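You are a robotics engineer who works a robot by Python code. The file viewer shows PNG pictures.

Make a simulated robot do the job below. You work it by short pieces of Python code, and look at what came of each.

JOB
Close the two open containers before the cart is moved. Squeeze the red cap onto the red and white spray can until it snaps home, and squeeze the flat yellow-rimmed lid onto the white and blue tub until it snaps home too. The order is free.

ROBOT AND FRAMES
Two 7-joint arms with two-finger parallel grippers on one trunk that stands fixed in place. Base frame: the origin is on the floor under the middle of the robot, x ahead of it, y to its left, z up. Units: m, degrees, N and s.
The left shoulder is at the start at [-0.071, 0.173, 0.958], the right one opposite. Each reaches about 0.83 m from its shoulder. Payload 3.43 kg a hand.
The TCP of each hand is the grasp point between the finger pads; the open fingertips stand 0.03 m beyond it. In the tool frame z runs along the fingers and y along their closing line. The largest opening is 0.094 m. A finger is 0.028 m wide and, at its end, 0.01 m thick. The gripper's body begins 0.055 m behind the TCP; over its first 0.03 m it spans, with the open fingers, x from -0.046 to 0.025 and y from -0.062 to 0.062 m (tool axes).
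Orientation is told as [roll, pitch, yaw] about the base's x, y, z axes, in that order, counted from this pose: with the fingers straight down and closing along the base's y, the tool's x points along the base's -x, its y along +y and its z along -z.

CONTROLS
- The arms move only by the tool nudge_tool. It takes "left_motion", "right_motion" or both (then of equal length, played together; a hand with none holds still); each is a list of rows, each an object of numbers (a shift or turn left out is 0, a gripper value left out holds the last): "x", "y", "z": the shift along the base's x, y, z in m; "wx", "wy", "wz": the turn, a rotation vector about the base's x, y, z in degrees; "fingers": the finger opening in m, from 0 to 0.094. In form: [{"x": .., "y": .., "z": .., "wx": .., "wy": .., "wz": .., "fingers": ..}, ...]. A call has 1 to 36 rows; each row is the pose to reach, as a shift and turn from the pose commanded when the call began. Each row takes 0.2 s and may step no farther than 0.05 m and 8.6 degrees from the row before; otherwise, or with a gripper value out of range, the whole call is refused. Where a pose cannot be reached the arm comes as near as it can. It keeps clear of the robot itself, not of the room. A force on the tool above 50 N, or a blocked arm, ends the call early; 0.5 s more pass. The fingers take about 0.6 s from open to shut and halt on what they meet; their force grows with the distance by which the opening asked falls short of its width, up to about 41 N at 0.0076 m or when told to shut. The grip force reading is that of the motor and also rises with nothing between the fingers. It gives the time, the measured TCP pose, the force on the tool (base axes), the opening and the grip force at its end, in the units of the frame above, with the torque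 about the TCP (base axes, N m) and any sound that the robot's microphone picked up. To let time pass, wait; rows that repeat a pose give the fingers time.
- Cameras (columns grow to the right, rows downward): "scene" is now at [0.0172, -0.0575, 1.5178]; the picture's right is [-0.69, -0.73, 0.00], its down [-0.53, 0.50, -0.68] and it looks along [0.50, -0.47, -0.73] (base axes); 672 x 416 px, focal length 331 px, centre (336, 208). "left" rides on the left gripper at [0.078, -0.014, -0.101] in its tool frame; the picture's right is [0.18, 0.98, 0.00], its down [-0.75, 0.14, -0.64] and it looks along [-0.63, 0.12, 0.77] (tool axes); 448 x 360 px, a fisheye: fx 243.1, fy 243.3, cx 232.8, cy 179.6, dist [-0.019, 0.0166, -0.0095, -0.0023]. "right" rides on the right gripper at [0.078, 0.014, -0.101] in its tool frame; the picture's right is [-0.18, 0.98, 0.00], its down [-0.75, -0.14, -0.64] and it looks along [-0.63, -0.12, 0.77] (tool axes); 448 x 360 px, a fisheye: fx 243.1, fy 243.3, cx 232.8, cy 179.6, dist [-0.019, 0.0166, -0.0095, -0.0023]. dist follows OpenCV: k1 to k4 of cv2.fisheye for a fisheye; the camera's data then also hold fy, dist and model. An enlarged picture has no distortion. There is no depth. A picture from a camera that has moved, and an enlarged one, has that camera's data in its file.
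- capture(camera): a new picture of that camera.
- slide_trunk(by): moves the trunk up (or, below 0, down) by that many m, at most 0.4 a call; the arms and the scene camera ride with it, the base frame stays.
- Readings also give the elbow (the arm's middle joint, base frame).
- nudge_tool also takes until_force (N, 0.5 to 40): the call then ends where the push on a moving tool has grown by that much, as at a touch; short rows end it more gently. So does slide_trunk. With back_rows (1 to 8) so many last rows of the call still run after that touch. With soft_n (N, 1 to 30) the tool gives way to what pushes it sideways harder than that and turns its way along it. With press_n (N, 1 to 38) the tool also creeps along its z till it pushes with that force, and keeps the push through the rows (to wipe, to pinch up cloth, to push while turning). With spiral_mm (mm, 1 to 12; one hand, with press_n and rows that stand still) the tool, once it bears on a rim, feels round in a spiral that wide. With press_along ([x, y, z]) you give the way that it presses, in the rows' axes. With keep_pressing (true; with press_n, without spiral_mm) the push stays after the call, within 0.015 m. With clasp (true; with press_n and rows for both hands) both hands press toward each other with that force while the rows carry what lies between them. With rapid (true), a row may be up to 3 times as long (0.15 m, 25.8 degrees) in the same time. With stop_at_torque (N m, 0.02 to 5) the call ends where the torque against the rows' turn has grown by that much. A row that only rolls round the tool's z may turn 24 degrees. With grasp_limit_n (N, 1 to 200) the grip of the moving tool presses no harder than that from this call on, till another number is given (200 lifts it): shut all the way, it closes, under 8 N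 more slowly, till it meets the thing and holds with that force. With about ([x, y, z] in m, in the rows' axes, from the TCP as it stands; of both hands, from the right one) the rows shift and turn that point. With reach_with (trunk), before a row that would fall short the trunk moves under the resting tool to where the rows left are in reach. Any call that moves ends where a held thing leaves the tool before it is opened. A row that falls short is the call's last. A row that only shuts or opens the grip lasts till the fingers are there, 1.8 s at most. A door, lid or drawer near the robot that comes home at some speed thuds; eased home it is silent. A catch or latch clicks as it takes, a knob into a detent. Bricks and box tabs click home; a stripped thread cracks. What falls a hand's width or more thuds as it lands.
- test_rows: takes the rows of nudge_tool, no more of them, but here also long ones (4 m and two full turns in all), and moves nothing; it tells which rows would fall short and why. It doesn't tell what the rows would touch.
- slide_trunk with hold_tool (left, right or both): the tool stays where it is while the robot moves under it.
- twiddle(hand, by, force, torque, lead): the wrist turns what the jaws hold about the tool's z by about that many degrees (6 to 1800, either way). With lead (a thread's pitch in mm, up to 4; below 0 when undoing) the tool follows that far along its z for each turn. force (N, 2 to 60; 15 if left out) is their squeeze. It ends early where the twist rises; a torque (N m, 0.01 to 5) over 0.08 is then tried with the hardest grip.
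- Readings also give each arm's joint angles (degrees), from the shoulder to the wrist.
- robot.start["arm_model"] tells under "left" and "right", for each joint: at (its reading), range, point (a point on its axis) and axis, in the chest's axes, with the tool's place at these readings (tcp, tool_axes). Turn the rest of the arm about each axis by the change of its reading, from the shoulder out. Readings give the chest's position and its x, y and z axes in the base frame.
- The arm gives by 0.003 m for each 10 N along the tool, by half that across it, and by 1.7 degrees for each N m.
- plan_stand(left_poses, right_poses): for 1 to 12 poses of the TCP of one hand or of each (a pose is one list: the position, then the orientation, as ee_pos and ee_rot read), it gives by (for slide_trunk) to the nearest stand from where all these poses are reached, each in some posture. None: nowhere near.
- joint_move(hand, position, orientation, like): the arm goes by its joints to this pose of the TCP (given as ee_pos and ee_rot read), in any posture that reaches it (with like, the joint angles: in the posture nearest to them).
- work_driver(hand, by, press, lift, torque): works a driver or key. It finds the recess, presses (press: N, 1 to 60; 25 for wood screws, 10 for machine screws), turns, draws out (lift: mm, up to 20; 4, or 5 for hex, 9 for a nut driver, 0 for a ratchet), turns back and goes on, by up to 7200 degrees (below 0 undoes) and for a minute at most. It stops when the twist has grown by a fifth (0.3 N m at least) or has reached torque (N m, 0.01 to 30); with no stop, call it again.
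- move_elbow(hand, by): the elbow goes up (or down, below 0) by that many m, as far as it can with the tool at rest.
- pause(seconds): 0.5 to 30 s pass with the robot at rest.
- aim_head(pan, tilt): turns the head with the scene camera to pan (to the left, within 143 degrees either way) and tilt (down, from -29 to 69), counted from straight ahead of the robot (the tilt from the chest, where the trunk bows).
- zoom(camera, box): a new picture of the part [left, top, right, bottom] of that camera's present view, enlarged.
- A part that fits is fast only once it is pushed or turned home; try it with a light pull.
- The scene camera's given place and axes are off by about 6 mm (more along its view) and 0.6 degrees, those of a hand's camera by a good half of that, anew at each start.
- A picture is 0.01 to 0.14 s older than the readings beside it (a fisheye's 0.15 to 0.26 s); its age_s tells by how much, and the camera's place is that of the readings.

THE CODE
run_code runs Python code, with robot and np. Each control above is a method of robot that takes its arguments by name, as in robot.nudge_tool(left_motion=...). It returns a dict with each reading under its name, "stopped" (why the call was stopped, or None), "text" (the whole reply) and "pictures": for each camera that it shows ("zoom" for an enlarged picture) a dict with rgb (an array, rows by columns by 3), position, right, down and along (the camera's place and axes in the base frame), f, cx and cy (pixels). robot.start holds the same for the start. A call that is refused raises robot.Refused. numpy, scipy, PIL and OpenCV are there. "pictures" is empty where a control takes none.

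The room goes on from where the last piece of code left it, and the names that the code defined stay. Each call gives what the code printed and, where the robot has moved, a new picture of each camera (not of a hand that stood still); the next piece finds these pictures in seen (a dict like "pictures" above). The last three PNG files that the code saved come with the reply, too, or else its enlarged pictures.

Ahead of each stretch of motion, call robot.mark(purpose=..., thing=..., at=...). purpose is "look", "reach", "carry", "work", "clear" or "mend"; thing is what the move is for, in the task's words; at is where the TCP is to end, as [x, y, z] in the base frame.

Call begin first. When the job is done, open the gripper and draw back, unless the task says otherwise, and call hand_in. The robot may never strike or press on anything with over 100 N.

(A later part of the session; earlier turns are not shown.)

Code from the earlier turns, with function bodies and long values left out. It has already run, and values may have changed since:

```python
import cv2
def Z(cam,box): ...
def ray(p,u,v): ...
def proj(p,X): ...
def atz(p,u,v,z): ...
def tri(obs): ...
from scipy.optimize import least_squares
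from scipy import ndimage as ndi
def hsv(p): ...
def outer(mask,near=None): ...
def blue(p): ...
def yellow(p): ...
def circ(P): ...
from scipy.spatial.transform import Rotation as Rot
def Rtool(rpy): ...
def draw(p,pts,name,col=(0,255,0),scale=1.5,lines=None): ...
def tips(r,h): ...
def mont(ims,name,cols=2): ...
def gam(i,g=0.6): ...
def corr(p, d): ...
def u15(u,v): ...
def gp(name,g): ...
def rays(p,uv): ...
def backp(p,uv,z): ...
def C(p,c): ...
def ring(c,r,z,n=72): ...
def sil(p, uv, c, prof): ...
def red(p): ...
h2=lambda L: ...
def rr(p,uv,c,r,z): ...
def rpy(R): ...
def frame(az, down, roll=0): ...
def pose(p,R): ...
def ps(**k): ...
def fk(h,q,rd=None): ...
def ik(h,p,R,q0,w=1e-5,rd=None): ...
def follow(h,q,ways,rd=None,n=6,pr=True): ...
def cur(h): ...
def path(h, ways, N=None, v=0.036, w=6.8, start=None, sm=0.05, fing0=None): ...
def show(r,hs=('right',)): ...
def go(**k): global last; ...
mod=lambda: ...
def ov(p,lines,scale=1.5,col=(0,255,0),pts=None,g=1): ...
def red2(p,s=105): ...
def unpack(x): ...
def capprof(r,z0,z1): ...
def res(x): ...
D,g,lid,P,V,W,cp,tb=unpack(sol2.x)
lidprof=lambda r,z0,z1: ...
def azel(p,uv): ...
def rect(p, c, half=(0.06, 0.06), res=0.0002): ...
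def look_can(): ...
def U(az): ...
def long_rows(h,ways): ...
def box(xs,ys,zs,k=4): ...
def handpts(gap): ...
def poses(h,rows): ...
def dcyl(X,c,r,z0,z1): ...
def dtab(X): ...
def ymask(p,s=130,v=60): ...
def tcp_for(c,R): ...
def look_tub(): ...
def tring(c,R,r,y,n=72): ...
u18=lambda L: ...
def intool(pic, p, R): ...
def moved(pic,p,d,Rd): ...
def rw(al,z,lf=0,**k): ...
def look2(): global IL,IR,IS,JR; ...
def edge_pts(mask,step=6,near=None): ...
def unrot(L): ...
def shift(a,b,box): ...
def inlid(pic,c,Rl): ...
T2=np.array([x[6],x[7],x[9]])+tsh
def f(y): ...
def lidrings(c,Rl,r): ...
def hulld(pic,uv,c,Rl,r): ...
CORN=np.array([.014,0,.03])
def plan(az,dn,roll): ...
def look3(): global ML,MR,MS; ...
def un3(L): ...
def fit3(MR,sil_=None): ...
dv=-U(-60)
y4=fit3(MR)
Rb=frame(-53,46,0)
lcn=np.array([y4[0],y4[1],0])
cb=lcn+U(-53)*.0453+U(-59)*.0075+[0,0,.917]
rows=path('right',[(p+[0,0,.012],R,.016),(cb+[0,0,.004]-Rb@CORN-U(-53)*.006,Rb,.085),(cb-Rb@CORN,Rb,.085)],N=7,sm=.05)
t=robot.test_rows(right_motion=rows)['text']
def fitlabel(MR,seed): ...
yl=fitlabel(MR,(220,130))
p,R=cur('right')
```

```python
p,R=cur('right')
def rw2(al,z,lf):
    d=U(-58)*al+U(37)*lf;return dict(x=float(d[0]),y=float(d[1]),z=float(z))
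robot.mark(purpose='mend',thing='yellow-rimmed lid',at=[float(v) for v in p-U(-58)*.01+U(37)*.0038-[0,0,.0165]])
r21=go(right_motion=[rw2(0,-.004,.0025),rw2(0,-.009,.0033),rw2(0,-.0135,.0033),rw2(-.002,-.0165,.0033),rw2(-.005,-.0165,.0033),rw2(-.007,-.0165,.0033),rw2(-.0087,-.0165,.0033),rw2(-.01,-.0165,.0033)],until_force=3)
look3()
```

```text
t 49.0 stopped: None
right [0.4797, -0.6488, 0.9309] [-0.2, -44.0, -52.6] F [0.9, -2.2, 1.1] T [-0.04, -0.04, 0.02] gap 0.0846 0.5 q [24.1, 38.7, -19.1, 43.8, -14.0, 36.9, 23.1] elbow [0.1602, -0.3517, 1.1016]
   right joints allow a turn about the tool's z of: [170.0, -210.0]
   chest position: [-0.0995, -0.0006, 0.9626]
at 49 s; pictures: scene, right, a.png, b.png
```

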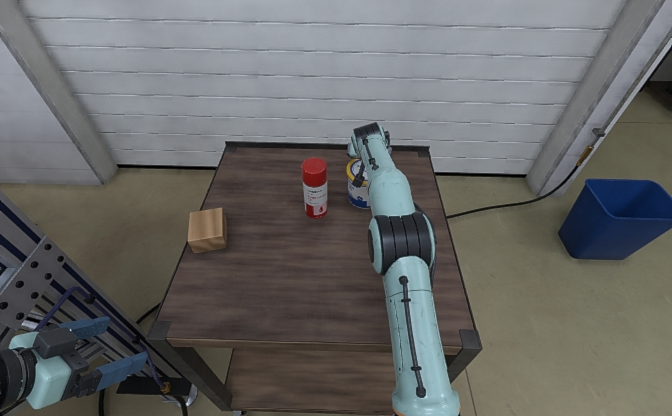

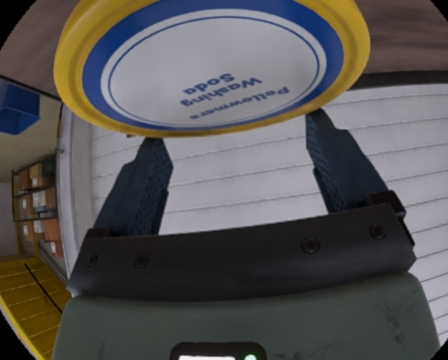

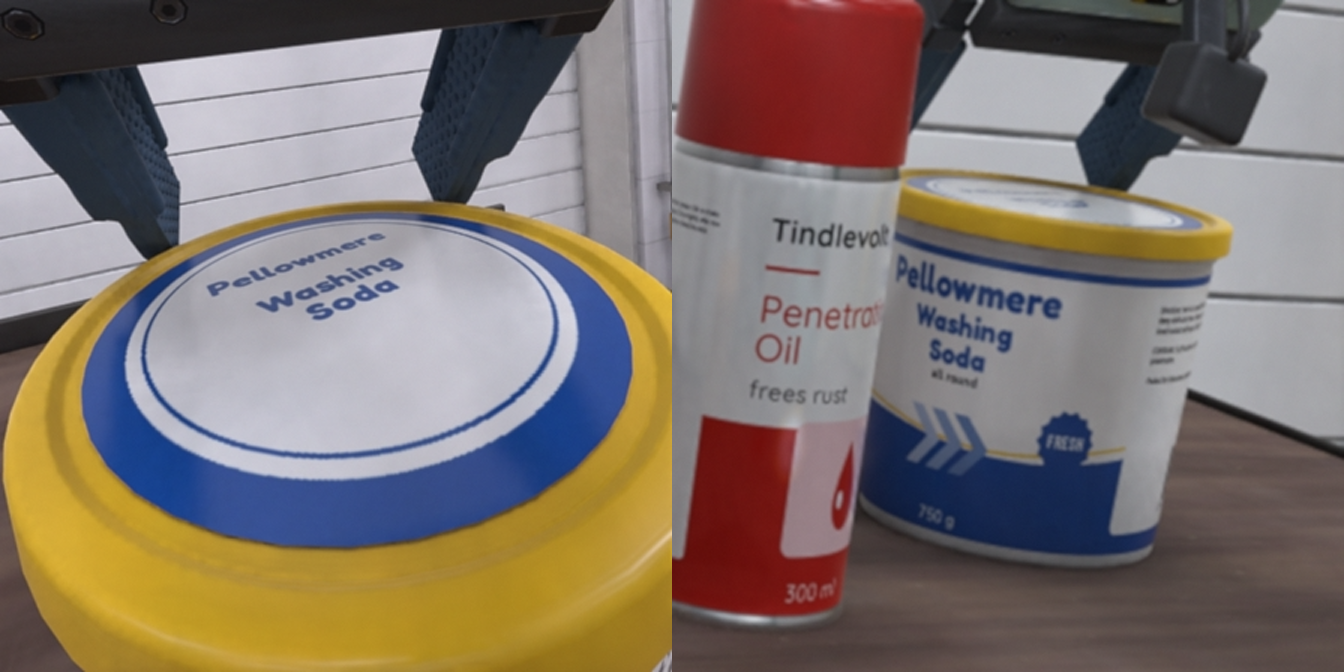

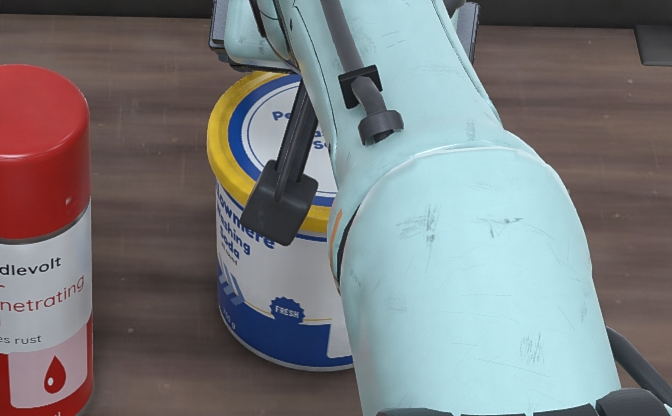

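```python
yl=fitlabel(MR,(220,190));p,R=cur('right')
cc=np.array([yl[0],yl[1],yl[2]+.0015])+U(-58)*.001;Rq=frame(-50,53,0);pq=cc+[0,0,.006]-Rq@CORN
rows=path('right',[(p+[0,0,.016]+U(-53)*.003,R,.085),(pq+[0,0,.006]+U(-53)*.006,Rq,.035),(pq,Rq,.03)],N=8,sm=.05)
t=robot.test_rows(right_motion=rows)['text'];print(t,cc)
if t.startswith('every') and np.linalg.norm(cc-[.457,-.62,.905])<.006:
    robot.mark(purpose='reach',thing='yellow-rimmed lid',at=[float(v) for v in pq-[0,0,.006]])
    r22=go(right_motion=rows);look3();y6=fit3(MR)
```

```text
8.4 87 [ 0.4545 -0.6199  0.9054 -0.0034  0.0008] tilt 0.2 az 77
every row is in reach [ 0.4551 -0.6207  0.9069]
t 51.2 stopped: None
right [0.449, -0.6151, 0.9452] [-0.1, -36.8, -50.1] F [0.7, 0.2, 0.1] T [-0.01, 0.03, 0.0] gap 0.0294 0.1 q [22.1, 29.5, -17.2, 55.8, -13.6, 40.5, 19.3] elbow [0.1338, -0.3395, 1.1435]
   right joints allow a turn about the tool's z of: [180.0, -210.0]
   chest position: [-0.0996, -0.0004, 0.9626]
24.4 113 [ 0.4568 -0.6217  0.8971 -0.0038  0.0006  0.4543 -0.6175  0.9077]
lid-tub along 0.0049 left 0.0003 up -0.0106 tilt 0.2 low az 81
tip-lid along -0.0029 left -0.0025 up 0.0157
at 51 s; pictures: scene, right, a.png, b.png
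```

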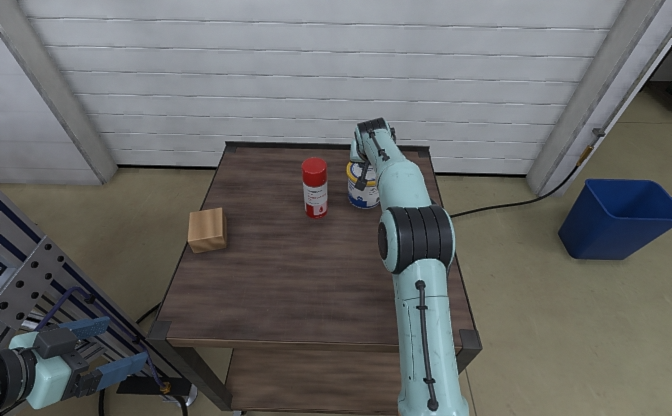

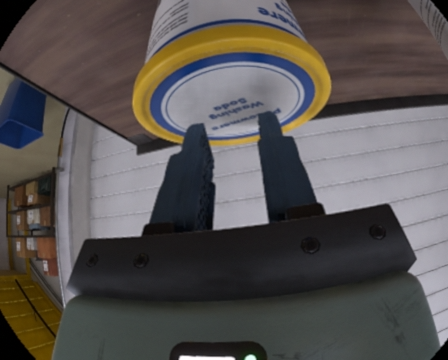

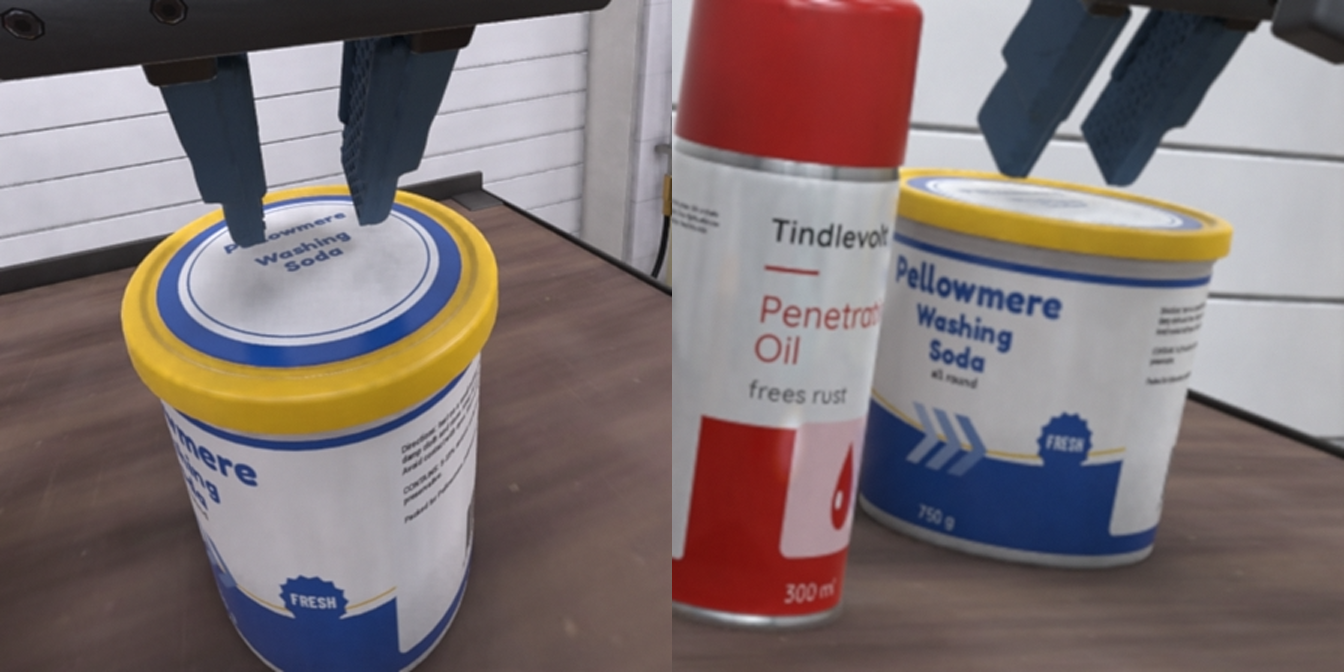

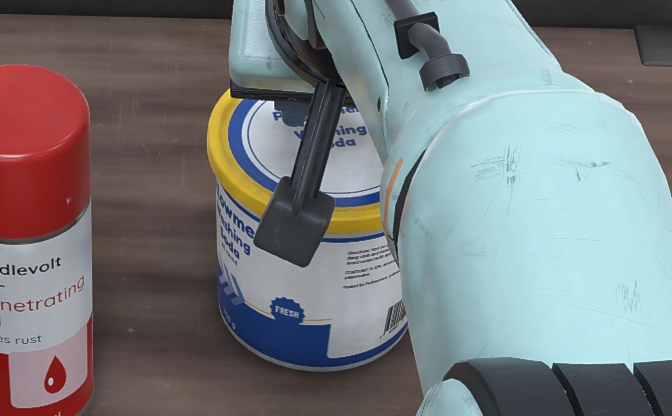

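```python
p,R=cur('right');ML0=ML;MS0=MS
robot.mark(purpose='work',thing='yellow-rimmed lid',at=[float(v) for v in p+U(-58)*.002+U(37)*.0025-[0,0,.008]])
go(right_motion=[rw2(.0015,-.003,.002),rw2(.002,-.006,.0025)])
r23=go(right_motion=[dict(x=0.)]*7,press_n=34,press_along=[0,0,-1])
look3()
```

```text
t 52.0 stopped: None
right [0.4532, -0.6163, 0.9389] [0.0, -36.8, -50.1] F [0.3, 0.0, 0.1] T [0.02, 0.0, 0.05] gap 0.0294 0.1 q [22.3, 30.5, -17.1, 54.9, -13.5, 40.4, 19.4] elbow [0.1389, -0.3408, 1.1436]
   right joints allow a turn about the tool's z of: [180.0, -210.0]
   chest position: [-0.0998, -0.0003, 0.9626]
t 53.7 stopped: None
right [0.4522, -0.6138, 0.9377] [0.1, -39.0, -50.1] F [-3.9, 2.7, 33.4] T [-0.26, 0.01, -0.03] gap 0.0294 0.1 q [21.5, 29.8, -18.1, 58.0, -14.5, 36.1, 20.8] elbow [0.1376, -0.3387, 1.1442]
   right joints allow a turn about the tool's z of: [180.0, -210.0]
   chest position: [-0.1014, 0.0024, 0.9629]
   heard: snap
at 54 s; pictures: scene, right, a.png, b.png
```

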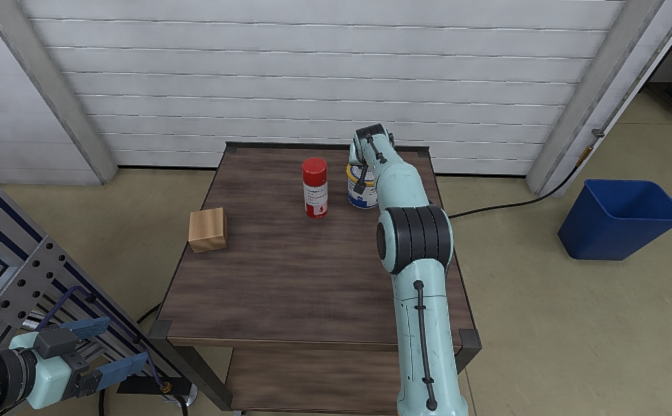

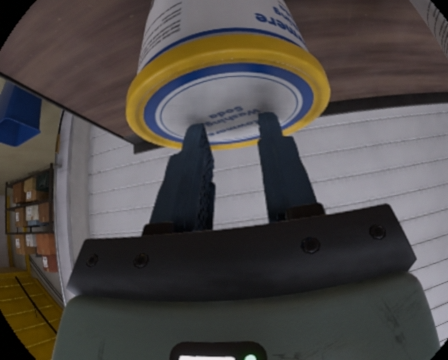

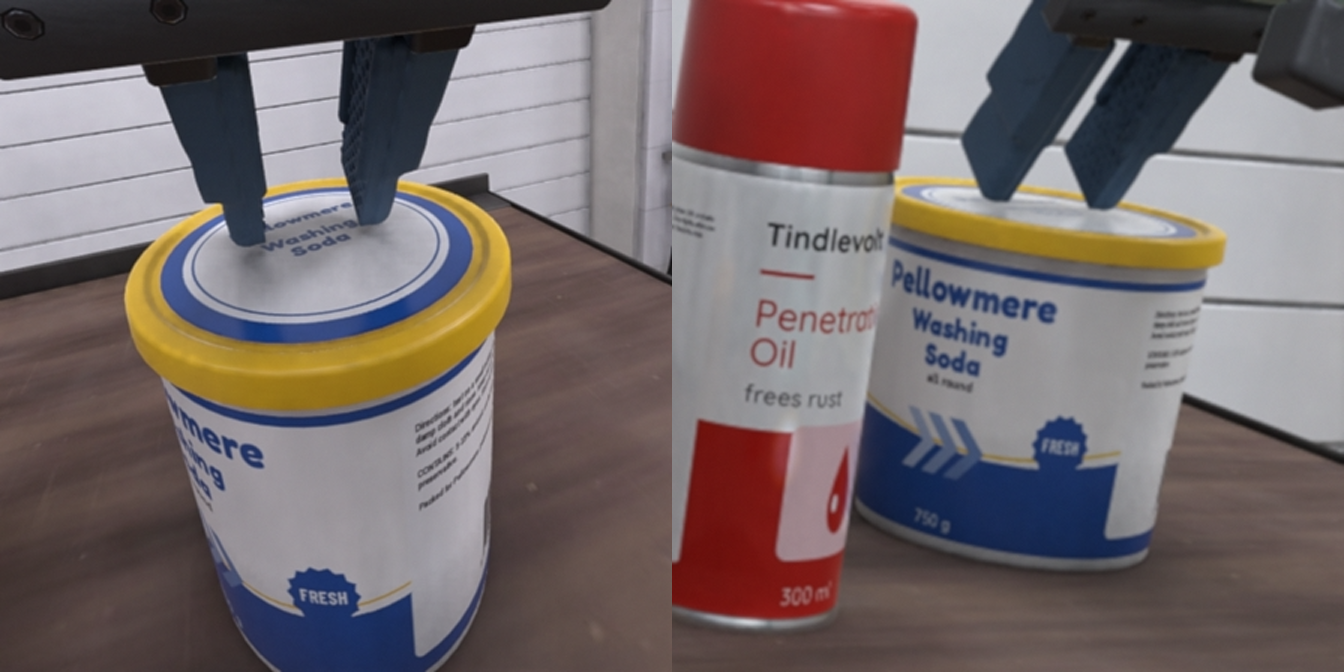

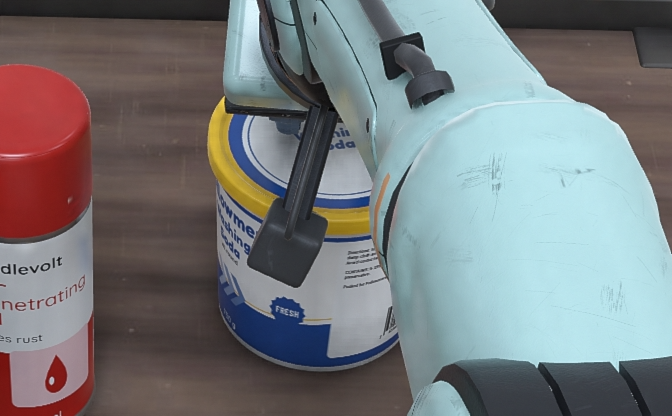

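```python
p,R=cur('right');pe=p+[-.085,.06,.105]
rows=path('right',[(p+[0,0,.055],R,.03),(pe,R,.094)],sm=.08,v=.028)
t=robot.test_rows(right_motion=rows)['text'];print(t)
if t.startswith('every'):
    robot.mark(purpose='clear',thing='yellow-rimmed lid',at=[float(v) for v in pe-[0,0,.022]])
    r24=go(right_motion=rows)
    ML=corr(Z('left',[158,132,222,196]),D['left']);FL=Z('left',[160,125,240,205]);FRr=Z('right',[130,0,400,140]);FSc=Z('scene',[280,140,410,225])
    mont([cv2.resize(np.rot90(i['rgb'],2),None,fx=1.5,fy=1.5,interpolation=cv2.INTER_CUBIC) for i in (ML0,ML)],'a.png');mont([np.rot90(FL['rgb'],2),np.rot90(FRr['rgb'],2)],'b.png');mont([FSc['rgb']],'c.png',cols=1)
```

```text
every row is in reach
t 56.0 stopped: None
right [0.3674, -0.5562, 1.0192] [-0.1, -37.0, -49.9] F [0.1, -0.8, -0.4] T [0.0, -0.01, -0.02] gap 0.0942 0.0 q [9.2, 5.6, -21.7, 82.8, -28.4, 39.3, 29.6] elbow [0.0401, -0.3065, 1.2347]
   right joints allow a turn about the tool's z of: [200.0, -200.0]
   chest position: [-0.101, -0.0003, 0.9633]
at 56 s; pictures: scene, right, a.png, b.png, c.png
```

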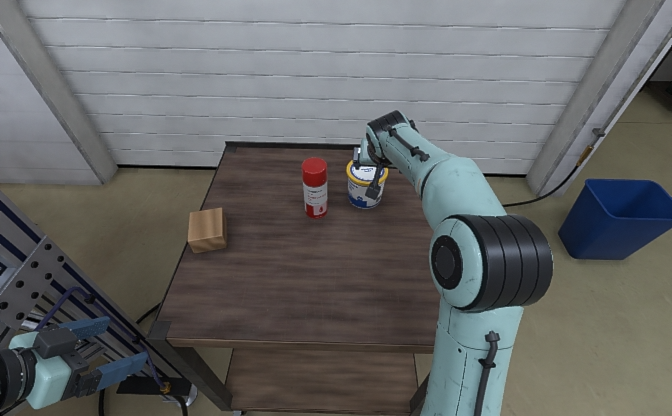

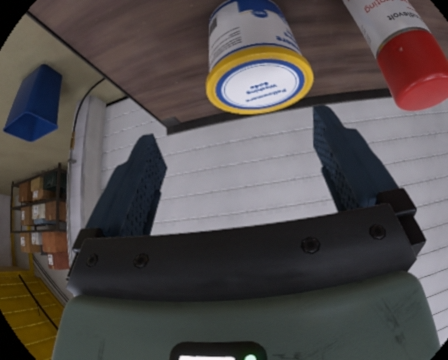

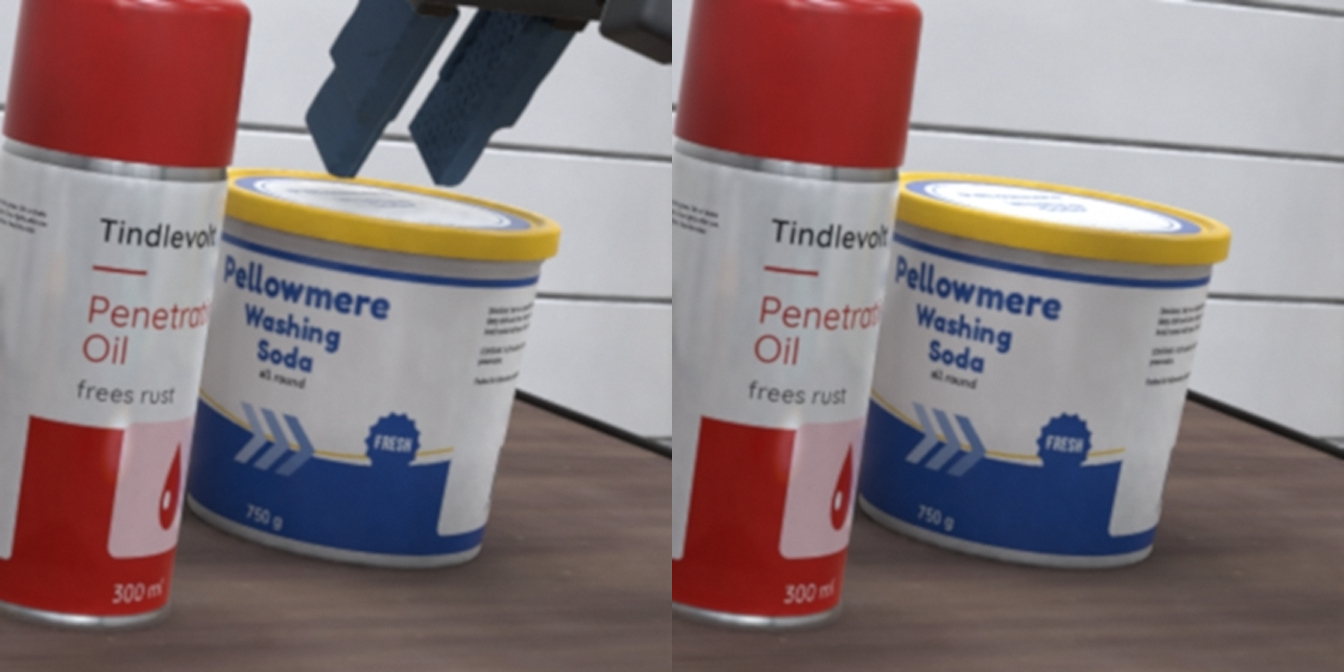

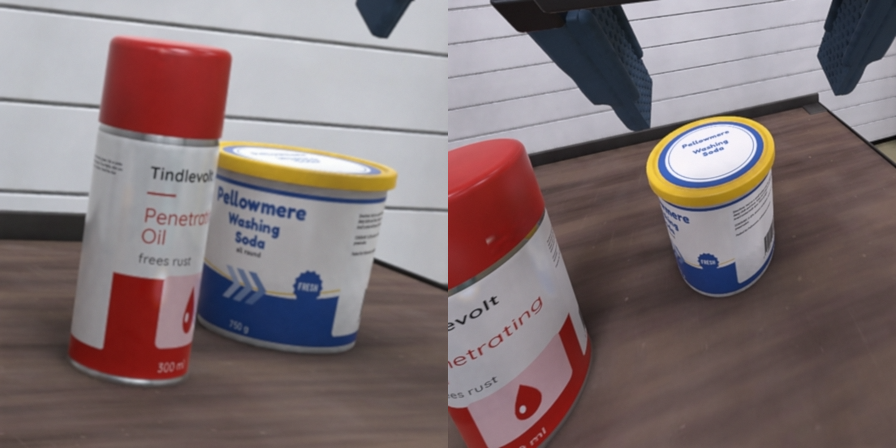

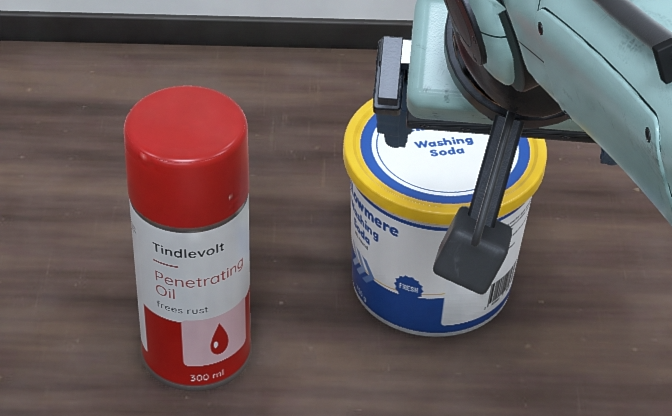

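Request:
hand_in()

```text
Handed in.
```

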